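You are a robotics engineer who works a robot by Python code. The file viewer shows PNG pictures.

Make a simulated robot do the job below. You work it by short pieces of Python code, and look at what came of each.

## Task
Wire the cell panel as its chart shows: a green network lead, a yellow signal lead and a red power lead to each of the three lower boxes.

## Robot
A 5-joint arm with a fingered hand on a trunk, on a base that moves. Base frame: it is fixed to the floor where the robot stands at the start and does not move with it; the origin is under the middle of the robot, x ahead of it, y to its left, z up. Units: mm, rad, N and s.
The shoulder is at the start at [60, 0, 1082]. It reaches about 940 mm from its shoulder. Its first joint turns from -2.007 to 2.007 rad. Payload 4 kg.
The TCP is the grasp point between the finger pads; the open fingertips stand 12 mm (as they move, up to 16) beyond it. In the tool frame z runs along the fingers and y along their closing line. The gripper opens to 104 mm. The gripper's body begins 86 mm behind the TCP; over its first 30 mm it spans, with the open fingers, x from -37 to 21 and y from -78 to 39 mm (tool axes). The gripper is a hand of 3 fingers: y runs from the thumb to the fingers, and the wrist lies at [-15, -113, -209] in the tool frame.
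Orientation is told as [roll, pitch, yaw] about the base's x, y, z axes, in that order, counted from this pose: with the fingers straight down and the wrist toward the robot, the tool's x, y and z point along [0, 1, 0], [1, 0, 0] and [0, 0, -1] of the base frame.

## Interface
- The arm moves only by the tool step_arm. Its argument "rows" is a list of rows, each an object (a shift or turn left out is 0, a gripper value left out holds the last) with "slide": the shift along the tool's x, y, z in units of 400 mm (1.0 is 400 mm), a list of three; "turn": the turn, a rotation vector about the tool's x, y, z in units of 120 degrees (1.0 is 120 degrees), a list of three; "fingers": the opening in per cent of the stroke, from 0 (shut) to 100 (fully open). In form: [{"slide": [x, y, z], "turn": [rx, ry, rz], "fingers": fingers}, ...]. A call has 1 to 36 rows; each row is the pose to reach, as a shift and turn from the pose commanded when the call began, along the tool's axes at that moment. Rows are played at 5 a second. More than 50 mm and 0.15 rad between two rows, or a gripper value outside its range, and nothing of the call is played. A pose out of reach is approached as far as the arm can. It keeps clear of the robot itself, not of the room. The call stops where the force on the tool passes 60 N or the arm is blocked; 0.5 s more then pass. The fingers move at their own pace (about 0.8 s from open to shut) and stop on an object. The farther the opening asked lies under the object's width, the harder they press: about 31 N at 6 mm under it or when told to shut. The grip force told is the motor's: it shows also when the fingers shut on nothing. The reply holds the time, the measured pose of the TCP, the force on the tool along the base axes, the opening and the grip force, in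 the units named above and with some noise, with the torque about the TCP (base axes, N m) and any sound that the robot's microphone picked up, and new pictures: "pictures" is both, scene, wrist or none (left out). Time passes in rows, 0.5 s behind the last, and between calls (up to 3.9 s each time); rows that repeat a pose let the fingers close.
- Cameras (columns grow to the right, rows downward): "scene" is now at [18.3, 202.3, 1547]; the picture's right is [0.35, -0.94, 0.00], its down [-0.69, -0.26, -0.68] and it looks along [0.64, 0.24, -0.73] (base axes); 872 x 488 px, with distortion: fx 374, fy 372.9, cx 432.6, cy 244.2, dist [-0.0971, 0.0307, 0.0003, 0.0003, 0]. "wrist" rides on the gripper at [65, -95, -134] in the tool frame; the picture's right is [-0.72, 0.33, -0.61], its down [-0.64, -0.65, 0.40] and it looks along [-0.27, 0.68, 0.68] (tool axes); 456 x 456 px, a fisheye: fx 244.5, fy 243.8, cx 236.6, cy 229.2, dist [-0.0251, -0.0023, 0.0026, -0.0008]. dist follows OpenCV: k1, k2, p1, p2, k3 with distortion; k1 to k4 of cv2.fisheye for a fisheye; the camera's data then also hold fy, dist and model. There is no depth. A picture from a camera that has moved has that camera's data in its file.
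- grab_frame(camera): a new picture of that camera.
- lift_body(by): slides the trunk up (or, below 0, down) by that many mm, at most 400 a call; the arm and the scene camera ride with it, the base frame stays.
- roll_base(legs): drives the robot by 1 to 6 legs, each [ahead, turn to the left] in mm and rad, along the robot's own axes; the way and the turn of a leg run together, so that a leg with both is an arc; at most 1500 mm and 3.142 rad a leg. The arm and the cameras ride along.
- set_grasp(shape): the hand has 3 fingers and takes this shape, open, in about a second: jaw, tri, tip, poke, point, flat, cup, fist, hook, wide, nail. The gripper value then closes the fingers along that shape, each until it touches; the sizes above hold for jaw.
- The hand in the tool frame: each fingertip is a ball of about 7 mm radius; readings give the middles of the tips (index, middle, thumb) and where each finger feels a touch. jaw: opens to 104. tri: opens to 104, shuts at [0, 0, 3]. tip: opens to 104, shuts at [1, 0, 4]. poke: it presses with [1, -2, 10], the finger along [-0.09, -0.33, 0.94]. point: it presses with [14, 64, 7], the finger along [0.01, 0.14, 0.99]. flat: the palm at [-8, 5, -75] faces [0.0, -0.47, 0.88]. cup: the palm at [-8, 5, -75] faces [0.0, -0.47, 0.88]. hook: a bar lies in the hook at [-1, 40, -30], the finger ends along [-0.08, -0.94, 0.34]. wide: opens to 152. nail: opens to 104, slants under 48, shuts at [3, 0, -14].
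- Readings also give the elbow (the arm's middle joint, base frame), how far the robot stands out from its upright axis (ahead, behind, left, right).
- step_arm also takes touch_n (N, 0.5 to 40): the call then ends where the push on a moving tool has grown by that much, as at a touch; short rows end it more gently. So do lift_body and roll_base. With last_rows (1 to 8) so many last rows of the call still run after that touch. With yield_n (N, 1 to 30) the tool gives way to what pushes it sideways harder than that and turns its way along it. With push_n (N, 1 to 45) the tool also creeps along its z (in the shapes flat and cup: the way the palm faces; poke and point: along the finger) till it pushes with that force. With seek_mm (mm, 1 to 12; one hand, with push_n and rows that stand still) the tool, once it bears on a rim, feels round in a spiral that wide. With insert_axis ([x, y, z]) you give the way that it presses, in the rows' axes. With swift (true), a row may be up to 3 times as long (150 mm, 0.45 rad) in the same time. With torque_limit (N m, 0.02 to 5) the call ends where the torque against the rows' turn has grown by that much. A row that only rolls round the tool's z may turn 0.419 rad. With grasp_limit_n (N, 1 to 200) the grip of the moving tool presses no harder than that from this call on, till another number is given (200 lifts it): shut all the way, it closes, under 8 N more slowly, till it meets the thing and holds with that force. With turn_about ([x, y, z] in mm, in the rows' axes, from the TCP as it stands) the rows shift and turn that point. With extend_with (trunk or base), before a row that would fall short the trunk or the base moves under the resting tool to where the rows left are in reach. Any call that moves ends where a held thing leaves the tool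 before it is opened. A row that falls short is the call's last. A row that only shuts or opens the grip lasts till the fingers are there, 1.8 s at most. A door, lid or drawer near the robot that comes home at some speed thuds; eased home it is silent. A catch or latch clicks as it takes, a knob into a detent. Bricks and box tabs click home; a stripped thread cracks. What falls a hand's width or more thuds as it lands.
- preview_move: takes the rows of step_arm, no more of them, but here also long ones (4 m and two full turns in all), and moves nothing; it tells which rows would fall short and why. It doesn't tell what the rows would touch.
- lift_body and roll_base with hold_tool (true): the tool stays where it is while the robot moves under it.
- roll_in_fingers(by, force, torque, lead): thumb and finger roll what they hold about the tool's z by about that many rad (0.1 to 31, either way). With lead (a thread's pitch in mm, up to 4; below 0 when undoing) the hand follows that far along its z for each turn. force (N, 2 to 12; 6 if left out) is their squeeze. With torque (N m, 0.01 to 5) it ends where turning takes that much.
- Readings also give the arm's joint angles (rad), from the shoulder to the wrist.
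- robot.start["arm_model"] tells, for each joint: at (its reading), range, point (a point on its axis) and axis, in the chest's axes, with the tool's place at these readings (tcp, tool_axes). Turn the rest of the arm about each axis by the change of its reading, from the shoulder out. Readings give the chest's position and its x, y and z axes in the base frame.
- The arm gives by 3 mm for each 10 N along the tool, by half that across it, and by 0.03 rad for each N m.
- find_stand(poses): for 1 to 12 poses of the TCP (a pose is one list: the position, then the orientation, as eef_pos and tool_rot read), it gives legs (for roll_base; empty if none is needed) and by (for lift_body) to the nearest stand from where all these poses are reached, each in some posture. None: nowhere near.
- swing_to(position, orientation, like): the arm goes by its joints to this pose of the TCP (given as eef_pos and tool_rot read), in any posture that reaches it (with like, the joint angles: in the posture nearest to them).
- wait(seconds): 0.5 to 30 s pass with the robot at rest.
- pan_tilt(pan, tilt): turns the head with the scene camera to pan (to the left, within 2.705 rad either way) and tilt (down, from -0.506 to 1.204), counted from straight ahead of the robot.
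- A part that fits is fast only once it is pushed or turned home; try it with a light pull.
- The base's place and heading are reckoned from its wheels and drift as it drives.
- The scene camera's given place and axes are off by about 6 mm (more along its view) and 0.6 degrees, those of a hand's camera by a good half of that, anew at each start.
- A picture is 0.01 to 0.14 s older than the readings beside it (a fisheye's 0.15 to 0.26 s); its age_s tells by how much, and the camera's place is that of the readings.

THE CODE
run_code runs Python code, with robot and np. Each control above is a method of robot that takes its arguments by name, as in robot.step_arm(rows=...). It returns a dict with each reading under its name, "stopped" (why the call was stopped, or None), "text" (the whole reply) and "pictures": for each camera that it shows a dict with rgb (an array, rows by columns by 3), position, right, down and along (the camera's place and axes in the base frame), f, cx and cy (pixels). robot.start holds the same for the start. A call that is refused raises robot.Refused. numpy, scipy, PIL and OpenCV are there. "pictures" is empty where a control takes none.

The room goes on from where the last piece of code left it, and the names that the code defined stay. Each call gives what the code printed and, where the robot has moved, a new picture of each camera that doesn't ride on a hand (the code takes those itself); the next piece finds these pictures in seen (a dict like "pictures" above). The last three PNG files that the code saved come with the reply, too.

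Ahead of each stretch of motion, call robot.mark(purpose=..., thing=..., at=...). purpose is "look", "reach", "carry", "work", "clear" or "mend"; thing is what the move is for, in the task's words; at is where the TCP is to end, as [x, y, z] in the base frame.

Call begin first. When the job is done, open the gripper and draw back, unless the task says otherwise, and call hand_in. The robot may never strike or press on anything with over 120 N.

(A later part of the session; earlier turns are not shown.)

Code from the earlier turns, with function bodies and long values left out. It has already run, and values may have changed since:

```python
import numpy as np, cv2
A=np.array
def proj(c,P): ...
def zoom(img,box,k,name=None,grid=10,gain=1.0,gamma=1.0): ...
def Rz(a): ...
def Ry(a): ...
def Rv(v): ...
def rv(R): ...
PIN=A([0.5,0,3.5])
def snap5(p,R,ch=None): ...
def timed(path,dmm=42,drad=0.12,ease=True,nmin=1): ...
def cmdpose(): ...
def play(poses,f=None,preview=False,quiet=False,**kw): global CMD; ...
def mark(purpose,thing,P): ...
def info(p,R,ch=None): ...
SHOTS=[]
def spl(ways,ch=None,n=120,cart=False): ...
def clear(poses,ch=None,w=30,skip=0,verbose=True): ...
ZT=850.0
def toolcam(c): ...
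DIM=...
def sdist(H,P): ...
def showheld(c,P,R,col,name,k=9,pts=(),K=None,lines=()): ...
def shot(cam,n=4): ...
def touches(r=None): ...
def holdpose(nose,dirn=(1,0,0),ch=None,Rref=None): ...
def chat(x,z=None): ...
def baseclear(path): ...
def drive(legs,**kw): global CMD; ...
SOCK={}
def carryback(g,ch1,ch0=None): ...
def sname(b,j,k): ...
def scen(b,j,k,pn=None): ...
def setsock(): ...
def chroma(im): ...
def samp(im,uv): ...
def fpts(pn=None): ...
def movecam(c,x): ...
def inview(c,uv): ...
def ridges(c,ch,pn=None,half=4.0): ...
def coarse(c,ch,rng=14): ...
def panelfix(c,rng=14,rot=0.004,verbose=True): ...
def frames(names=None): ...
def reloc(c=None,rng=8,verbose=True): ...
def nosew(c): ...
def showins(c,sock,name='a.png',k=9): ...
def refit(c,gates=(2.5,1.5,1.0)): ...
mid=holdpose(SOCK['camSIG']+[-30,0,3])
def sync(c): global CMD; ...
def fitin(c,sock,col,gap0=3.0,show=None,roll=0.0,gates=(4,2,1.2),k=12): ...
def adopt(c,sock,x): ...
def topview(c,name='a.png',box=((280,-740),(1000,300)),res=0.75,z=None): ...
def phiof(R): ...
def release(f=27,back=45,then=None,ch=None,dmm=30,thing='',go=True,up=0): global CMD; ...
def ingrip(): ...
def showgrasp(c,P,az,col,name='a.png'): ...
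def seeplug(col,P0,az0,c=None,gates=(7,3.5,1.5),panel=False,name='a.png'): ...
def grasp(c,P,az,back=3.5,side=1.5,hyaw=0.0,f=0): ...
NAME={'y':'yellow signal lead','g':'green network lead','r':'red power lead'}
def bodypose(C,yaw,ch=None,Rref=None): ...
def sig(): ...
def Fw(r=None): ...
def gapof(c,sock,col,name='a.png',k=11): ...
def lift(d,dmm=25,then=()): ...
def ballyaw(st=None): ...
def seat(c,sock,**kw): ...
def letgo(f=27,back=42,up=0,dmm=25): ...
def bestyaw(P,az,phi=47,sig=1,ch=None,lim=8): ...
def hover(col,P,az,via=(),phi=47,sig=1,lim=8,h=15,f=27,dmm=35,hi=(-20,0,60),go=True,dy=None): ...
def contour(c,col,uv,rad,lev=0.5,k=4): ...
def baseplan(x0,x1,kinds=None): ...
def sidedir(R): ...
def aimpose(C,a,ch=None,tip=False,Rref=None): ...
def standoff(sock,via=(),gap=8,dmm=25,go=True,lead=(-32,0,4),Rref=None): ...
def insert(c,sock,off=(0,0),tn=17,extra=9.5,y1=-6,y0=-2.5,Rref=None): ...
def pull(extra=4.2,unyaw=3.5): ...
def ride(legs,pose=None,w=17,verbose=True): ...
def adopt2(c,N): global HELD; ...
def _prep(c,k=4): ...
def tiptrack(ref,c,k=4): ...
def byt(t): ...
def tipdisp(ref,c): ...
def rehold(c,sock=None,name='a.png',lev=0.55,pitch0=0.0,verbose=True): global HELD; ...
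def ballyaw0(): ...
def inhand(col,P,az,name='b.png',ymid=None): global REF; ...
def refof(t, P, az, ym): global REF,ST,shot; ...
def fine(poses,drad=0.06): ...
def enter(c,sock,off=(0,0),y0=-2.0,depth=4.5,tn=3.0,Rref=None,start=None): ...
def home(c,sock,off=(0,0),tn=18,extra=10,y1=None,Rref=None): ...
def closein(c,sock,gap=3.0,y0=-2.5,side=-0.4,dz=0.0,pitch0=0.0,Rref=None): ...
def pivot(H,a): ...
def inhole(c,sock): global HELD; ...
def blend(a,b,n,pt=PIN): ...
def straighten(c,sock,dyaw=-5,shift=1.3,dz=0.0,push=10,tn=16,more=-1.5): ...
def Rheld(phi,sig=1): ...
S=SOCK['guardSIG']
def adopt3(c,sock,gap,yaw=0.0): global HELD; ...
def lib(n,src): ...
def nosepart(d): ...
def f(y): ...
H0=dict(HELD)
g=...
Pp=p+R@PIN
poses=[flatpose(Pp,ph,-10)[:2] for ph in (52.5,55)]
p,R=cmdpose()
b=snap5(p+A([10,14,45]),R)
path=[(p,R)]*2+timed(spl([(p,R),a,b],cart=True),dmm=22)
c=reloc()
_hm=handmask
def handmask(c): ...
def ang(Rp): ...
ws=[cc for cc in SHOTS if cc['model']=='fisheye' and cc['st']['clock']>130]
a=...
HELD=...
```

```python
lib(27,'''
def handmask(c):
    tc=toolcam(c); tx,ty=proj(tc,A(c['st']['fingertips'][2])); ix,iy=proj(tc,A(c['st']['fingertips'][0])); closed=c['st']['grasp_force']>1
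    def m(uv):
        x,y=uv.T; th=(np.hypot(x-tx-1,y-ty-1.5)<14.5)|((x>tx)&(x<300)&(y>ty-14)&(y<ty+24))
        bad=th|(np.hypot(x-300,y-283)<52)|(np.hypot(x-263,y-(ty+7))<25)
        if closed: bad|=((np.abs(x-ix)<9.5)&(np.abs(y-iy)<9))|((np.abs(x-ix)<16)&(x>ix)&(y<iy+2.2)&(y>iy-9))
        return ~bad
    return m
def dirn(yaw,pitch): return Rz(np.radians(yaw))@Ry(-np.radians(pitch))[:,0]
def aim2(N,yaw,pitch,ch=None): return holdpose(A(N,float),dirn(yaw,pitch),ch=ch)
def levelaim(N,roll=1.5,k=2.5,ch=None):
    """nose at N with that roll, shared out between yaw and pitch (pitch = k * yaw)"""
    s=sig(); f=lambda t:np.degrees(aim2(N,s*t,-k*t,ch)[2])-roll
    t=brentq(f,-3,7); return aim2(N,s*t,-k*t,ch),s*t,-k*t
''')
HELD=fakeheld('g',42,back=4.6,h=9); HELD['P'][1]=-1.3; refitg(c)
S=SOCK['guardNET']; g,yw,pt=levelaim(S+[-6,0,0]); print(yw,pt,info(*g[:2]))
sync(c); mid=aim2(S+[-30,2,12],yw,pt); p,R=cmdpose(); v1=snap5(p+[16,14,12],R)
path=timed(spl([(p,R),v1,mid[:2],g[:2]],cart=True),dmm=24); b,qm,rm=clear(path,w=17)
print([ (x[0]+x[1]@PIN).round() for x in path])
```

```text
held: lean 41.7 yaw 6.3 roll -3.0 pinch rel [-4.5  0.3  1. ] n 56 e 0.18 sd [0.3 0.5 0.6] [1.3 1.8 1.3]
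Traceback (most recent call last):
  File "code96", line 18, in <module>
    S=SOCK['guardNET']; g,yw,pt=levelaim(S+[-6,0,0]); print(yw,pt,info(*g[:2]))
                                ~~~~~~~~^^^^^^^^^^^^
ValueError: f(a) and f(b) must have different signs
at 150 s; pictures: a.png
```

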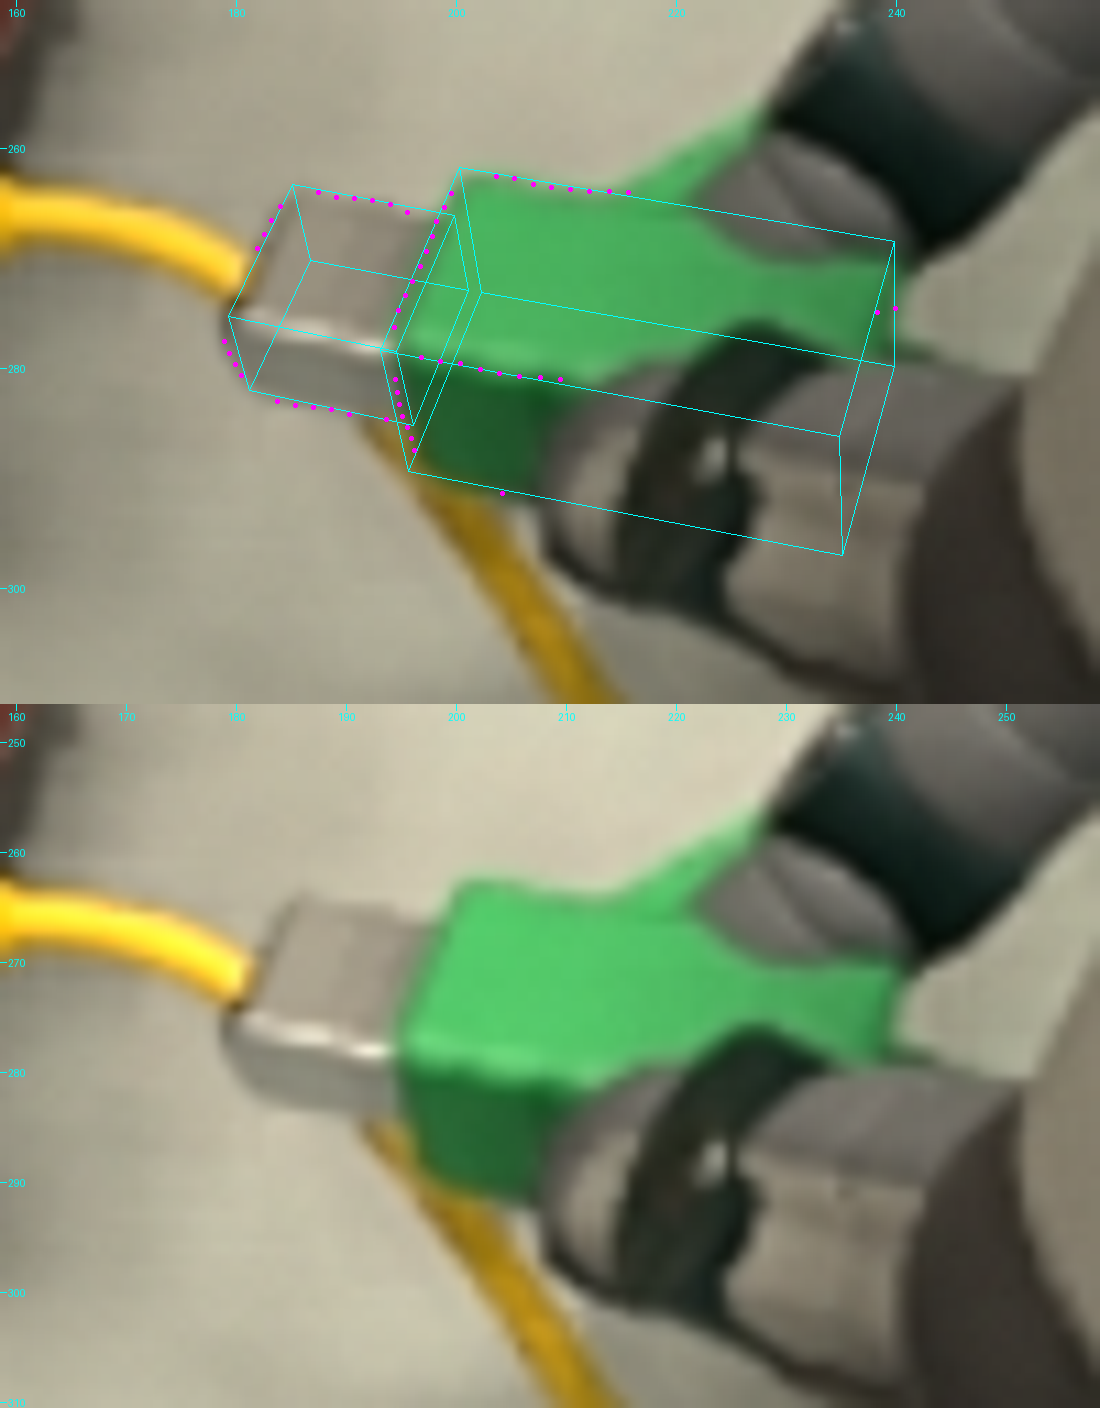

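```python
for pt in (4,0,-4,-8,-12):
    print(pt,[ (round(np.degrees(g[2]),1) if g else None) for g in [aim2(S+[-3,0,0],yw,pt) for yw in (-3,0,2,4,6,8)]])
```

```text
4 [np.float64(16.5), np.float64(12.2), np.float64(8.9), np.float64(5.3), np.float64(1.1), np.float64(-3.8)]
0 [np.float64(20.3), np.float64(16.3), np.float64(13.3), np.float64(10.0), np.float64(6.1), np.float64(1.5)]
-4 [np.float64(24.3), np.float64(20.9), np.float64(18.3), np.float64(15.3), np.float64(11.9), np.float64(7.8)]
-8 [np.float64(28.7), np.float64(25.8), np.float64(23.6), np.float64(21.1), np.float64(18.3), np.float64(14.9)]
-12 [np.float64(33.2), np.float64(30.9), np.float64(29.2), np.float64(27.3), np.float64(25.0), np.float64(22.5)]
at 150 s; pictures: none, as the robot has not moved
```

```python
lib(28,'''
def levelaim(N,roll=1.5,k=2.2,ch=None):
    """nose at N with that roll, shared out between yaw and pitch (pitch = k * yaw)"""
    s=sig(); f=lambda t:np.degrees(aim2(N,s*t,k*t,ch)[2])-roll
    t=brentq(f,-2.5,6); return aim2(N,s*t,k*t,ch),s*t,k*t
''')
g,yw,pt=levelaim(S+[-6,0,0]); print(yw,pt,info(*g[:2]))
sync(c); mid=aim2(S+[-26,2,12],yw,pt); p,R=cmdpose(); v1=snap5(p+[14,14,12],R)
path=timed(spl([(p,R),v1,mid[:2],g[:2]],cart=True),dmm=24); b,qm,rm=clear(path,w=17)
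print([ (x[0]+x[1]@PIN).round() for x in path])
assert b['boxes'][0]>5
play(path); c=reloc(); refitg(c,'guardNET'); zoom(c,(0,0,456,456),2,'b.png',grid=50,gain=1.3)
```

```text
3.6799517244407527 8.095893793769656 q [ 0.53  0.94  1.45 -0.29  1.09] err -0.000 reach 0.815 margin 1.12
clear {'table': (33.3, 5, 1), 'boxes': (24.8, 5, 1)} qmargin 0.89 reach 0.815
[array([ 585., -387.,  909.]), array([ 595., -378.,  916.]), array([ 615., -374.,  911.]), array([ 634., -373.,  902.]), array([ 648., -374.,  895.]), array([ 654., -375.,  891.])]
t 151.8 pinch [ 654.5 -377.2  890.8] F [-0.1 -0.1  0. ] M [-0.01 -0.02  0.03] w 3.2 g 31.0 tips [[1.2, 6.6, 3.5], [-8.0, -3.3, -58.6], [0.9, -10.3, 2.8]] stop None
    touch: [[1.4, 6.6, 4.2], -, [0.6, -9.4, 2.4]]
    joints allow a turn about the tool's z of: [0.0, 0.0]
    err to aim [ 0.3 -1.9  0.2] [-0.07 -0.64 -0.07]
panel n 178 med px 0.06 shift [-0.1  0.   0.7] rot [0.04 0.36 0.03] sd [0.1  0.14 0.15]
held: lean 38.6 yaw 8.5 roll -5.4 pinch rel [-3.9 -0.   0.9] n 60 e 0.13 sd [0.3 0.5 0.6] [1.2 1.6 1.2]
nose - socket [-6.38  1.63  3.09] yaw 5.7 pitch 11.2 roll 3.0
at 152 s; pictures: scene, a.png, b.png
```

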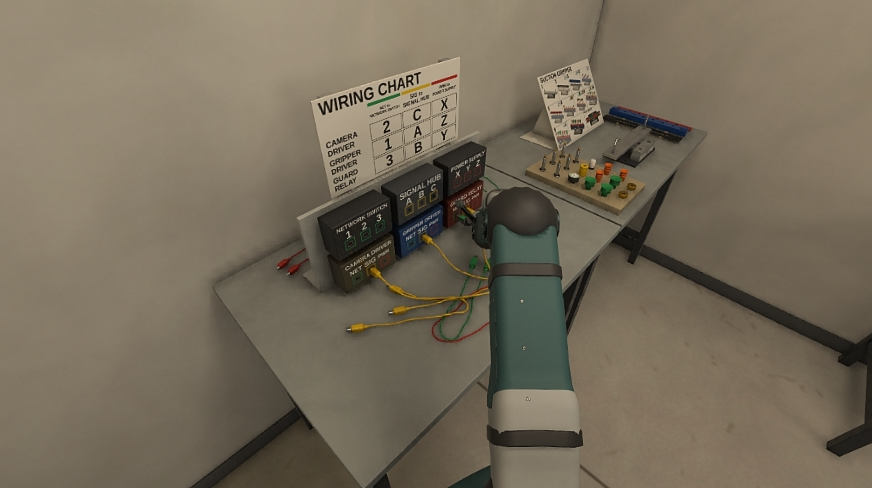

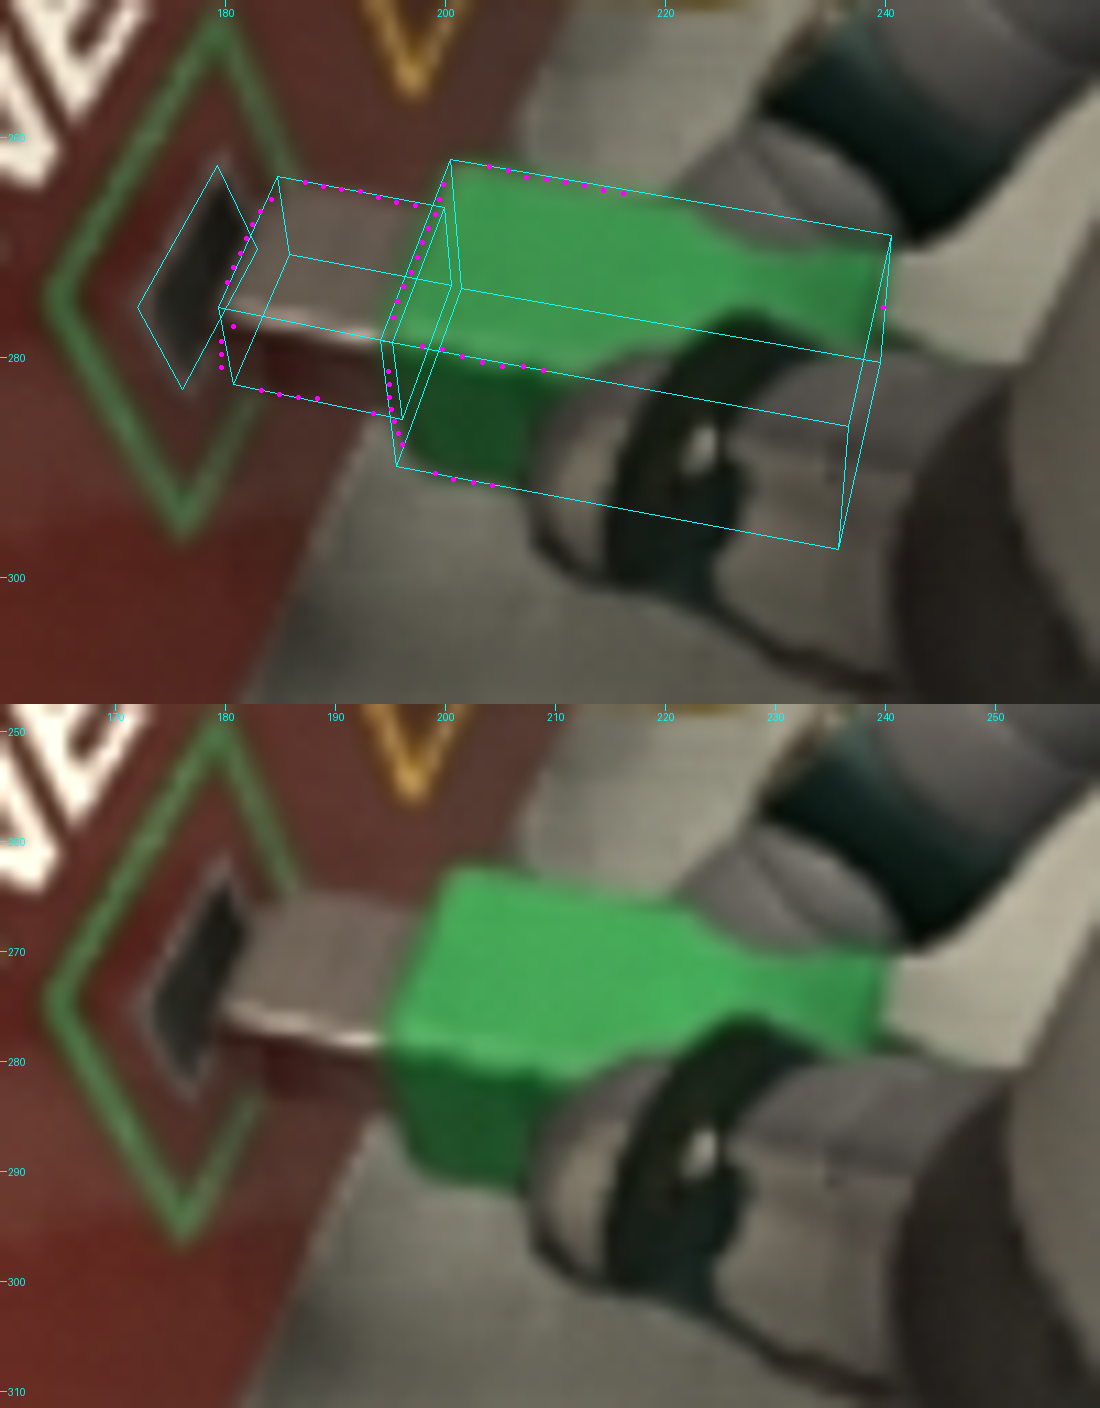

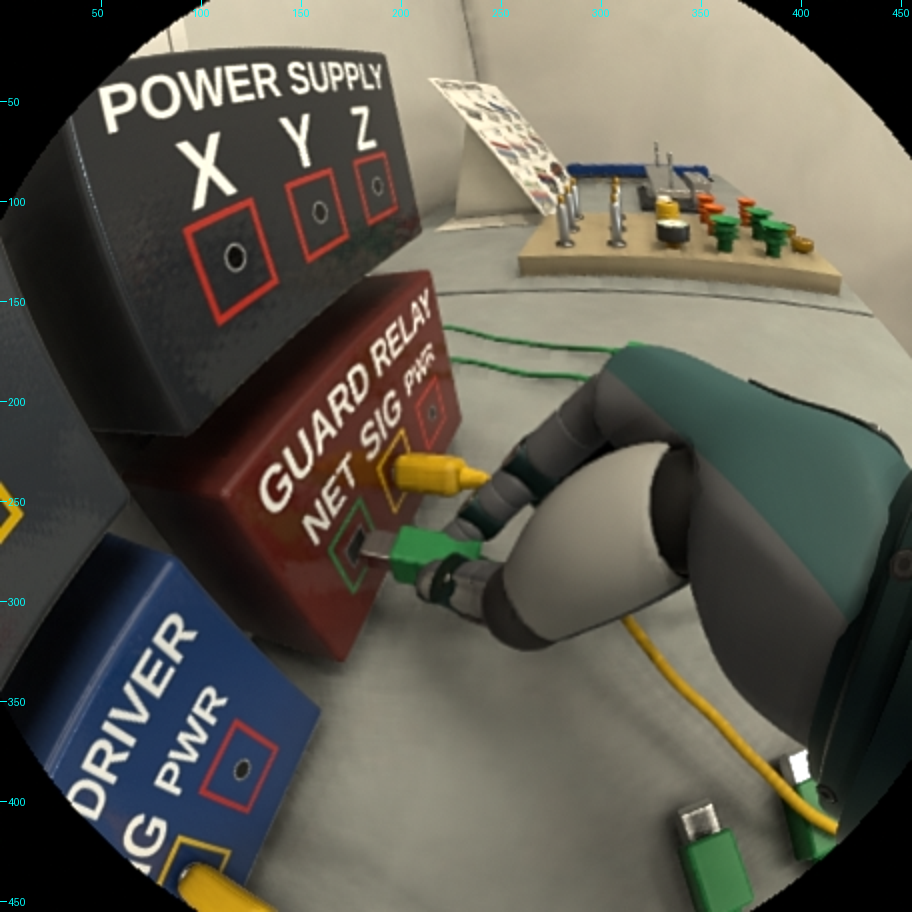

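```python
def setheld(col,lean,yaw,roll,rel):
    """held pose from the figures that heldinfo prints"""
    H=fakeheld(col,lean); Rt=H['R']@Rz(np.radians(yaw))@Rv(A([np.radians(-roll),0,0])); return dict(col=col,R=Rt,P=PIN-Rt@A(rel,float))
ws=[cc for cc in SHOTS if cc['model']=='fisheye' and cc['st']['clock']>149]
Hs=[]
for cc in ws:
    HELD=setheld('g',42,5,-2,[-4.4,-0.1,1.6]); refitg(cc,starts=(0,)); Hs.append(HELD)
HELD=dict(Hs[1],P=(Hs[0]['P']+Hs[1]['P'])/2,R=Hs[0]['R']@Rv(rv(Hs[0]['R'].T@Hs[1]['R'])/2)); print(heldinfo())
n,Rp=nosew(c); print(n-S,ang(Rp))
g,yw,pt=levelaim(S+[0,0,0],roll=2.5); print(yw,pt)
sync(c); poses=fine([aim2(S+[x,0,0],yw,pt)[:2] for x in (-4.2,-2.6,-1.2,0.2,1.6,3.0,4.4)])
mark('work',NAME['g'],poses[-1][0]); r=play(poses,touch_n=3.5)
c=reloc(); H1=dict(HELD); n,Rp=nosew(c); print('rigid nose',n-S); refitg(c,'guardNET',starts=(0,))
```

```text
held: lean 41.8 yaw 7.8 roll -3.0 pinch rel [-4.5  0.7  0.9] n 54 e 0.14 sd [0.3 0.5 0.6] [1.2 1.8 1.3]
held: lean 38.9 yaw 7.9 roll -5.2 pinch rel [-4.   0.1  1.2] n 59 e 0.13 sd [0.3 0.4 0.6] [1.2 1.6 1.2]
lean 40.3 yaw 7.9 roll -4.1 pinch rel [-4.2  0.4  1. ]
[-5.854  0.9    2.127] [5.1 9.6 2. ]
4.863823862268614 10.700412496990952
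t 153.6 pinch [ 659.7 -376.9  889.7] F [-1.1 -0.9 -0.7] M [ 0.01  0.03 -0.02] w 3.2 g 31.1 tips [[1.2, 6.6, 3.5], [-8.0, -3.3, -58.6], [0.9, -10.3, 2.8]] stop stopped in row 7: the force on the tool changed by as much as was asked; the commanded pose now lies on the row's line, as far along as the tool got
    touch: [[1.3, 7.3, 4.0], -, [0.6, -9.0, 1.8]]
    joints allow a turn about the tool's z of: [0.0, 0.0]
    stopped in row 7: the force on the tool changed by as much as was asked; the commanded pose now lies on the row's line, as far along as the tool got
    err to aim [-5.3 -1.2  0.4] [-0.52 -0.16 -0.11]
panel n 178 med px 0.05 shift [2.  0.3 0.2] rot [-0.07  0.28 -0.15] sd [0.09 0.13 0.14]
rigid nose [ 1.22  -0.304  0.096]
held: lean 40.3 yaw 8.9 roll -3.8 pinch rel [-3.6  0.3  1.1] n 52 e 0.11 sd [0.2 0.5 0.6] [1.2 1.6 1.2]
nose - socket [ 0.58  0.3  -0.08] yaw 5.7 pitch 10.5 roll 2.0
at 154 s; pictures: scene, a.png
```

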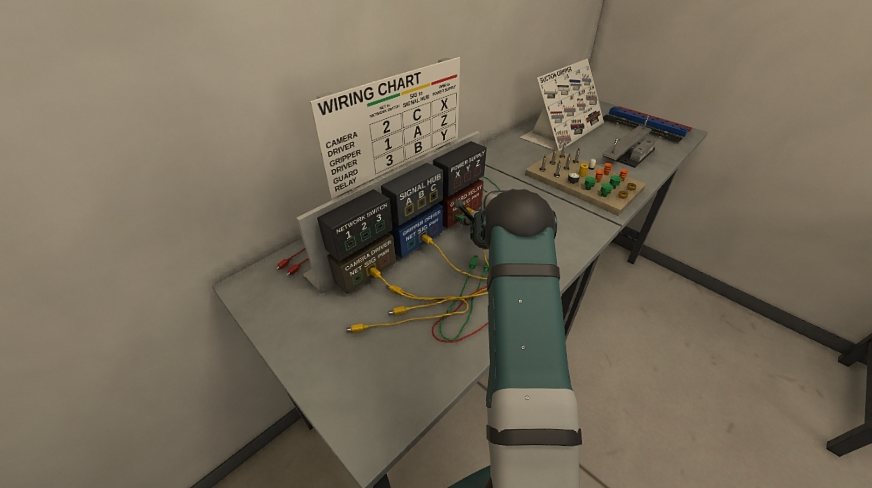

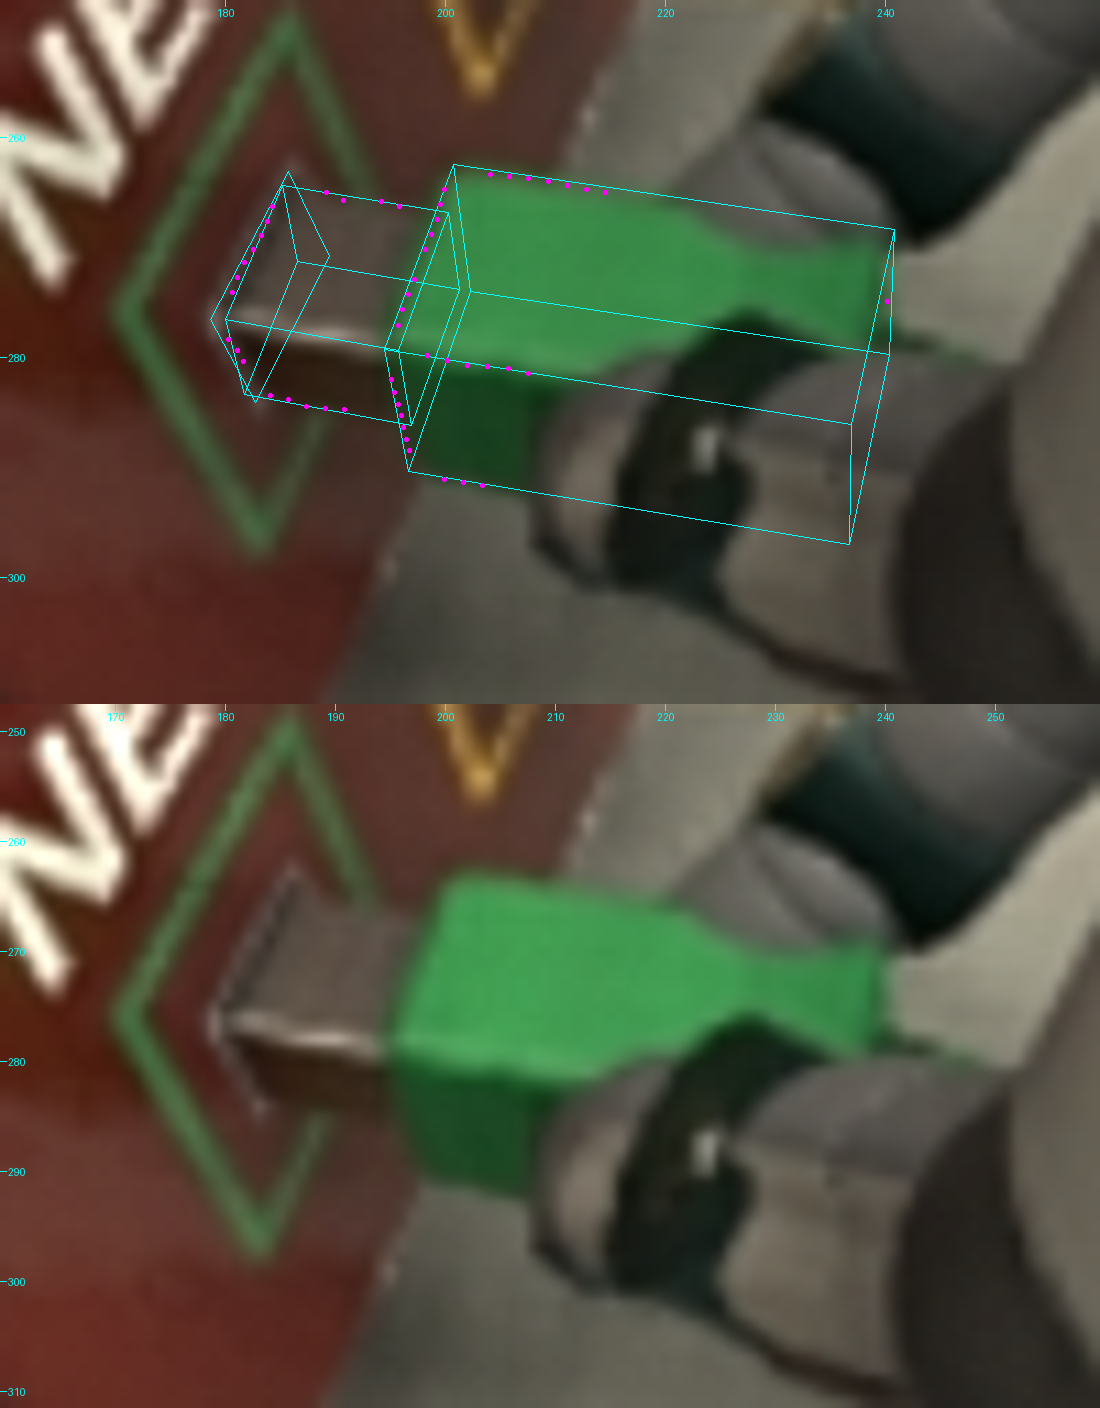

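```python
sync(c); p,R=cmdpose()
poses=[snap5(p+A(d,float),R) for d in ((1.5,0,0),(2.6,0.4,0.8),(3.2,0.9,2.0),(3.6,1.4,3.2),(4.0,1.9,4.4))]
r=play(poses+poses[-1:],touch_n=10)
c=reloc(); n,Rp=nosew(c); print('rigid nose',n-S); refitg(c,'guardNET',starts=(0,-.1))
```

```text
t 155.0 pinch [ 662.7 -376.   892.7] F [-4.4 -2.8 -3.2] M [-0.01  0.06 -0.11] w 3.1 g 31.4 tips [[-0.2, 8.9, 4.1], [-8.0, -3.3, -58.6], [0.9, -10.3, 2.8]] stop None
    touch: [[0.8, 6.8, 4.1], -, [0.5, -8.0, 2.3]]
    joints allow a turn about the tool's z of: [0.0, 0.0]
    err to aim [-3.1 -1.9 -1.1] [ 0.06 -0.21 -0.23]
panel n 178 med px 0.05 shift [ 0.   0.1 -0.2] rot [0.02 0.25 0.09] sd [0.09 0.11 0.12]
rigid nose [2.181 0.814 2.926]
held: lean 48.9 yaw 7.2 roll -1.6 pinch rel [-3.5  0.7  1. ] n 53 e 0.10 sd [0.2 0.5 0.6] [1.1 1.2 1.2]
nose - socket [ 2.45 -0.55 -1.4 ] yaw 4.1 pitch 2.1 roll 1.3
at 155 s; pictures: scene, a.png
```

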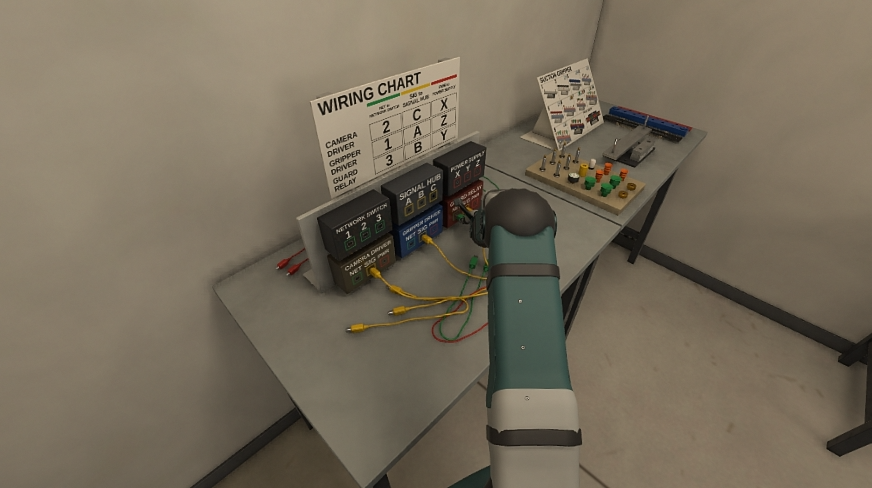

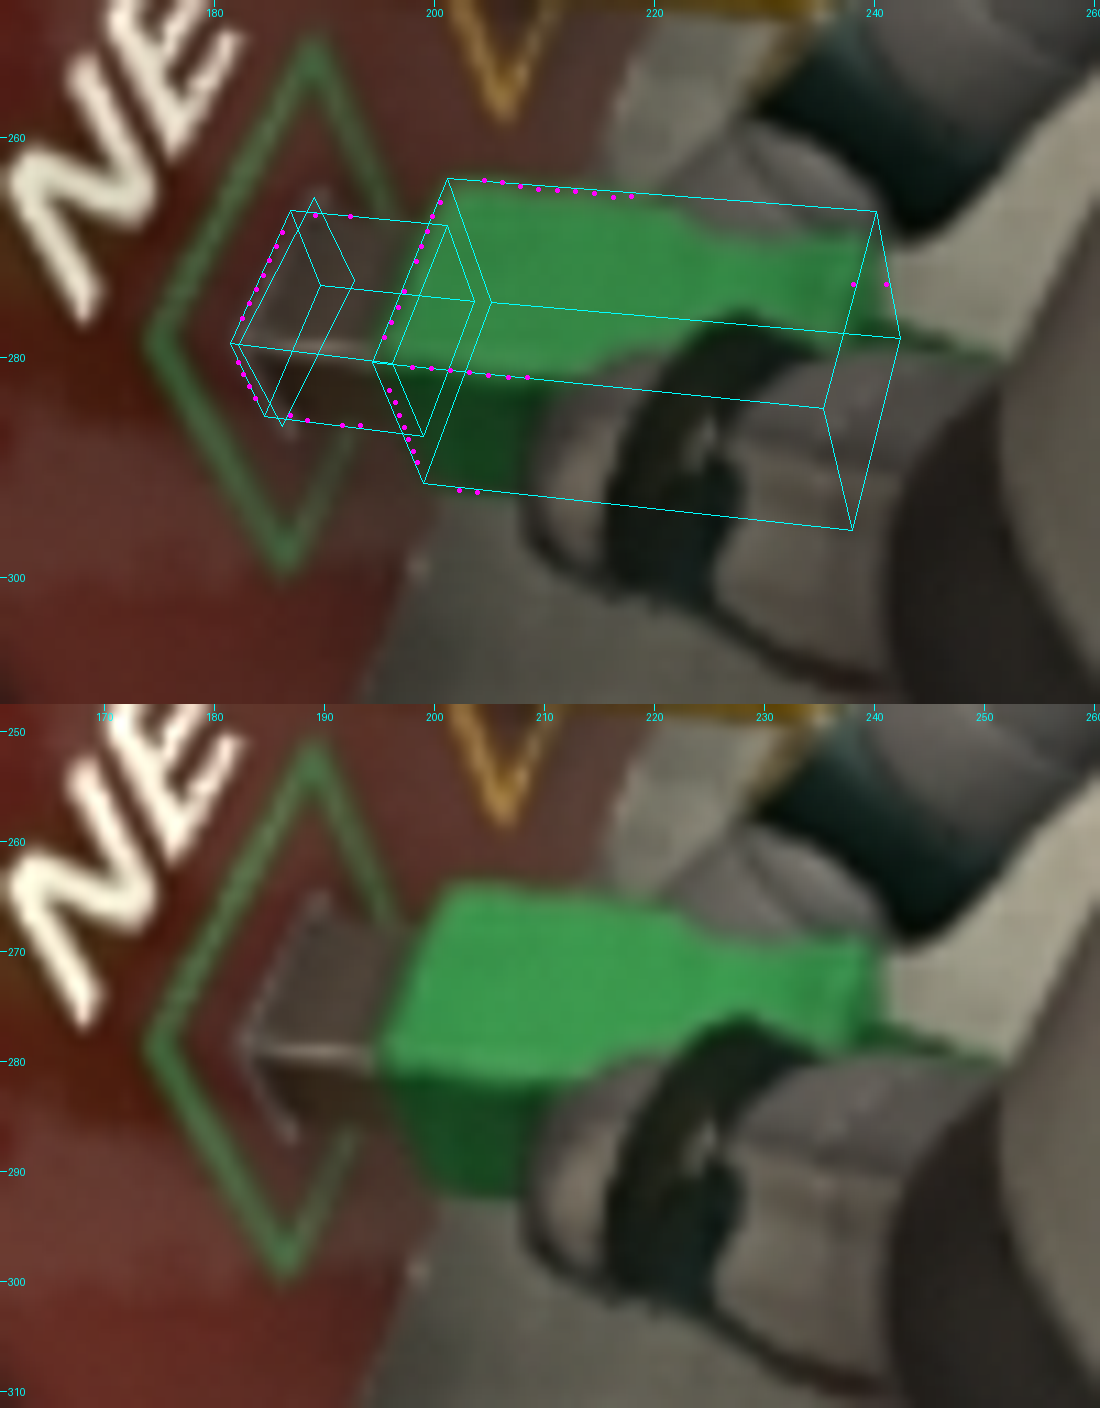

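```python
lib(29,'''
def fitin(c,sock,depth=None,name='a.png',adopt=True):
    """green plug with its nose in the hole: depth, yaw, pitch, roll"""
    global HELD
    d=DIM['g']; S=SOCK[sock]; n,Rp=nosew(c); depth=n[0]-S[0] if depth is None else depth; best=None
    for dd in (0,-1.5,1.5):
        r_=d['L']/2+d['nl']-(depth+dd)/2; P=S+[(depth+dd)/2,0,0]-Rp[:,0]*r_; m=A([r_,0,0])
        B=[E6[0],E6[1],E6[2]]+[np.r_[-np.cross(e,m),e] for e in np.eye(3)]
        (Q,Rq),x,K,e,sd=edgefit(c['fix'],P,Rp,d,B,iters=(2.5,1.5,1,1),prior=A([3,.3,.3,.06,.12,.12]),mask=handmask(c),nose=False)
        sc=len(K)*(1-e/.8)
        if best is None or sc>best[0]: best=(sc,Q,Rq,K,e,sd)
    _,Q,Rq,K,e,sd=best; p,R=c['tool']; N=Q+Rq[:,0]*(d['L']/2+d['nl'])
    if adopt: HELD=dict(HELD,P=R.T@(Q-p),R=R.T@Rq); HELD['by']=float(np.degrees(np.arcsin(-HELD['R'][1,0])))
    print(sock,'nose',(N-S).round(1),'gap %.1f'%(d['nl']-(N-S)[0]),'yaw,pitch,roll',ang(Rq),'n %d e %.2f'%(len(K),e),'|',heldinfo())
    showbox(c['fix'],Q,Rq,K,name,extra=[[S+[0,a*6.5,b*4.5] for a,b in ((1,1),(1,-1),(-1,-1),(-1,1),(1,1))]]); return N-S,ang(Rq)
''')
fitin(c,'guardNET',1.8)
```

```text
guardNET nose [2.  0.1 0. ] gap 9.8 yaw,pitch,roll [4.3 3.8 0.9] n 36 e 0.11 | lean 47.2 yaw 7.5 roll -1.5 pinch rel [-3.1  0.1  0.4]
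at 155 s; pictures: a.png
```

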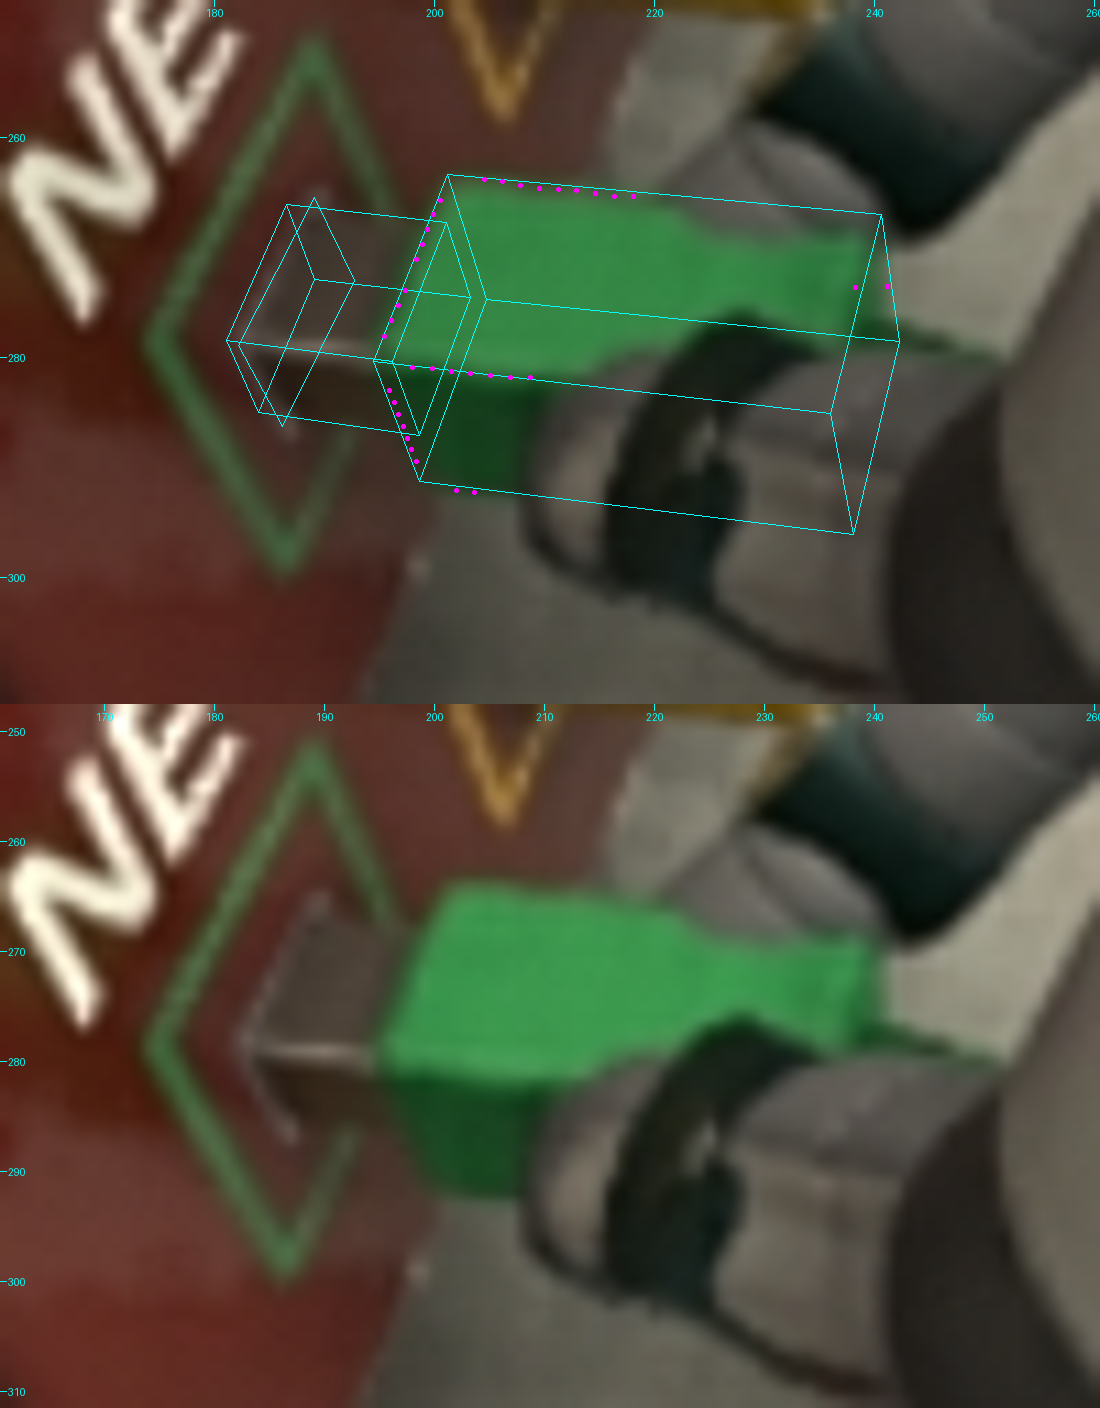

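```python
lib(30,'''
def nudge(c,steps,tn=12,hold=1,**kw):
    """steps: (du,dv,dz,turn about the wrist's roll axis in degrees), from the pose as it is commanded now"""
    sync(c); p,R=cmdpose(); P=p+R@PIN; poses=[]
    for du,dv,dz,a in steps:
        Rn=R@Rv(AT*np.radians(a)); Pn=P+[du,dv,dz]; _,Rn=snap5(Pn-Rn@PIN,Rn); poses.append((Pn-Rn@PIN,Rn))
    print('hand turns',np.degrees(rv(poses[-1][1]@R.T)).round(1))
    r=play(poses+poses[-1:]*hold,touch_n=tn,**kw); return 'snap' in r['text'] or 'click' in r['text']
''')
ok=nudge(c,[(0.5,.6,.6,2),(1.3,1.1,1.1,4),(2.5,1.4,1.2,5.5),(4,1.5,1.0,6),(5.5,1.5,0.8,6)],tn=9)
c=reloc(); fitin(c,'guardNET')
```

```text
hand turns [ 3.7 -4.  -2.6]
t 156.7 pinch [ 666.6 -373.7  894. ] F [-9.5 -3.7 -3.4] M [-0.04  0.09 -0.1 ] w 2.9 g 31.4 tips [[-0.2, 8.9, 4.1], [-8.0, -3.3, -58.6], [-0.3, -8.9, 1.5]] stop None
    touch: [[0.8, 7.0, 5.0], -, [-0.7, -8.3, 1.4]]
    joints allow a turn about the tool's z of: [0.0, 0.0]
    err to aim [-2.3  0.4  0.9] [-0.07 -0.13 -0.17]
panel n 183 med px 0.06 shift [ 1.  -0.4  0.1] rot [0.07 0.3  0.01] sd [0.09 0.1  0.1 ]
guardNET nose [6.2 0.3 0.3] gap 5.6 yaw,pitch,roll [5.3 7.1 3. ] n 31 e 0.13 | lean 48.0 yaw 11.5 roll -0.5 pinch rel [-3.4  1.8  3.3]
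at 157 s; pictures: scene, a.png
```

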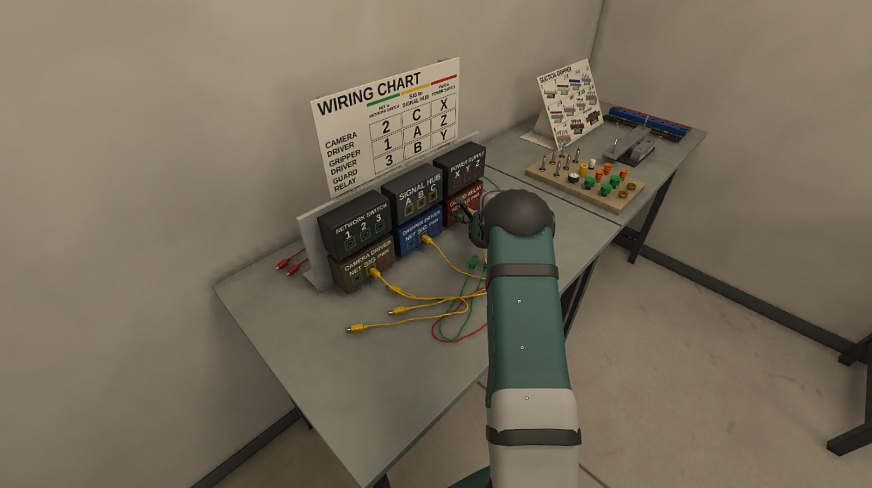

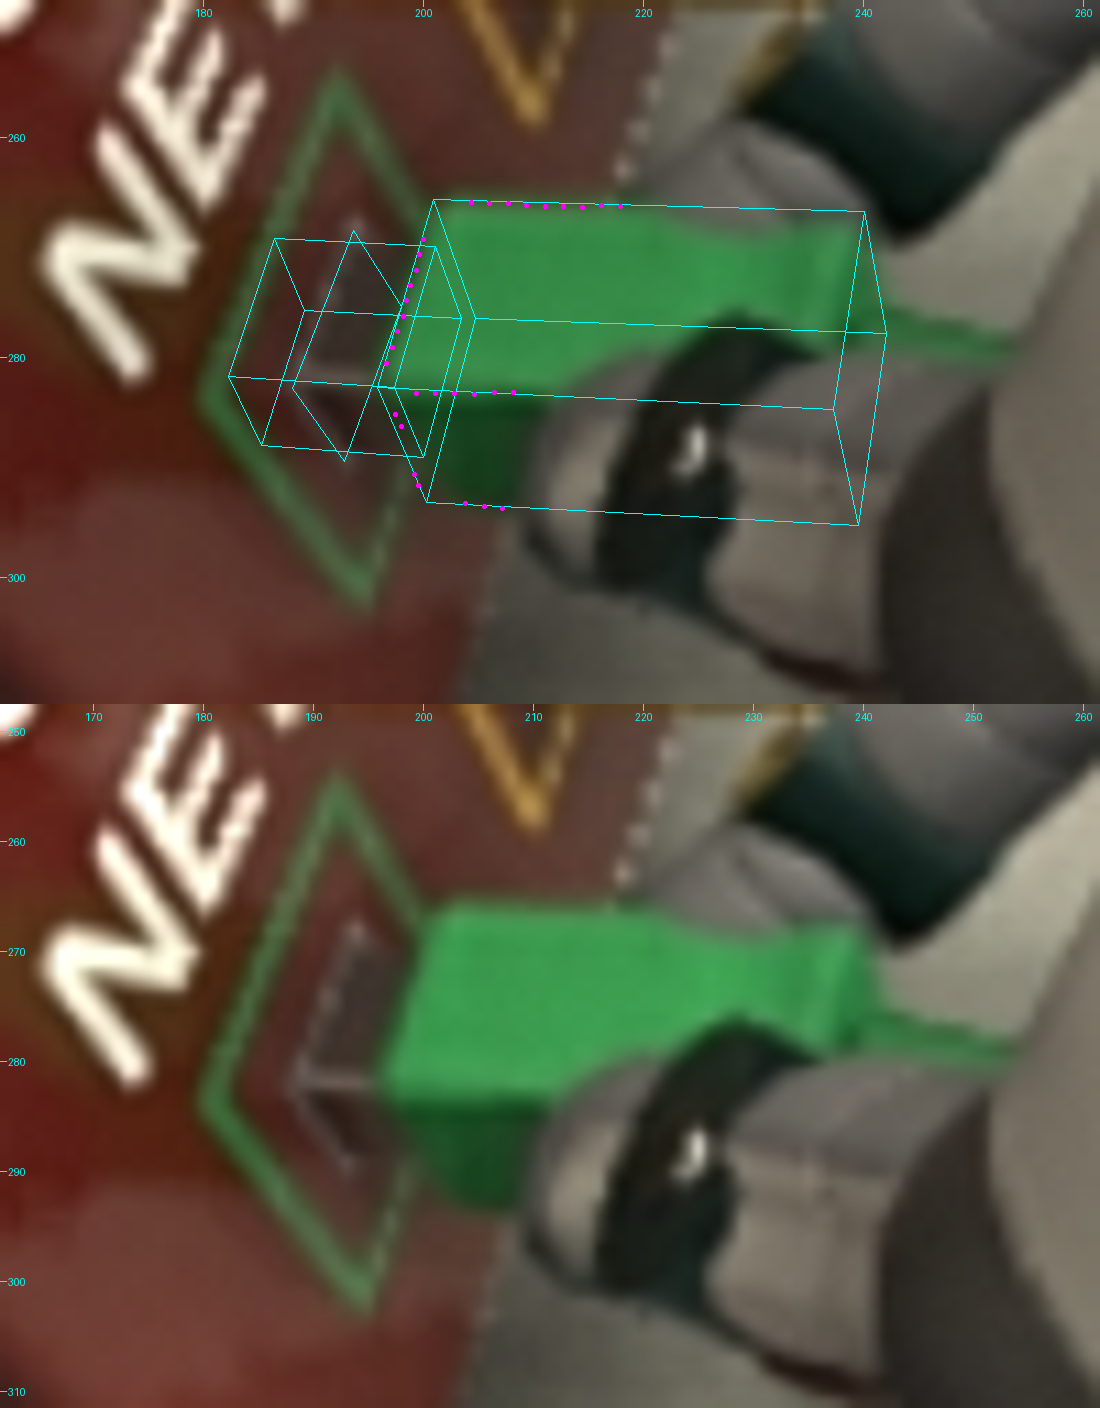

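```python
ok=nudge(c,[(1.5,0,-.3,1),(3,0,-.6,2),(4.5,0,-.8,3),(6,0,-.9,3.5),(7.5,0,-.9,4),(9,0,-.9,4),(10.5,0,-.9,4)],tn=11); print(ok)
c=reloc(); fitin(c,'guardNET',11 if ok else None,adopt=False)
```

```text
hand turns [ 2.6 -2.7 -1.5]
t 158.6 pinch [ 675.1 -375.2  893.8] F [-13.1  -3.3  -1. ] M [ 0.03  0.07 -0.14] w 2.7 g 30.6 tips [[-0.2, 8.9, 4.1], [-8.0, -3.3, -58.6], [-3.3, -8.4, 2.2]] stop None
    touch: [[0.7, 7.4, 3.9], -, [-3.2, -8.9, 2.6]]
    joints allow a turn about the tool's z of: [0.0, 0.0]
    heard: snap
    err to aim [-2.4 -0.9  0.9] [ 0.   -0.33 -0.23]
True
panel n 178 med px 0.07 shift [0.4 0.6 1.4] rot [-0.    0.34 -0.03] sd [0.09 0.09 0.08]
guardNET nose [11.3  0.4  0.7] gap 0.5 yaw,pitch,roll [3.9 4.8 1.5] n 32 e 0.09 | lean 48.0 yaw 11.5 roll -0.5 pinch rel [-3.4  1.8  3.3]
at 159 s; pictures: scene, a.png
```

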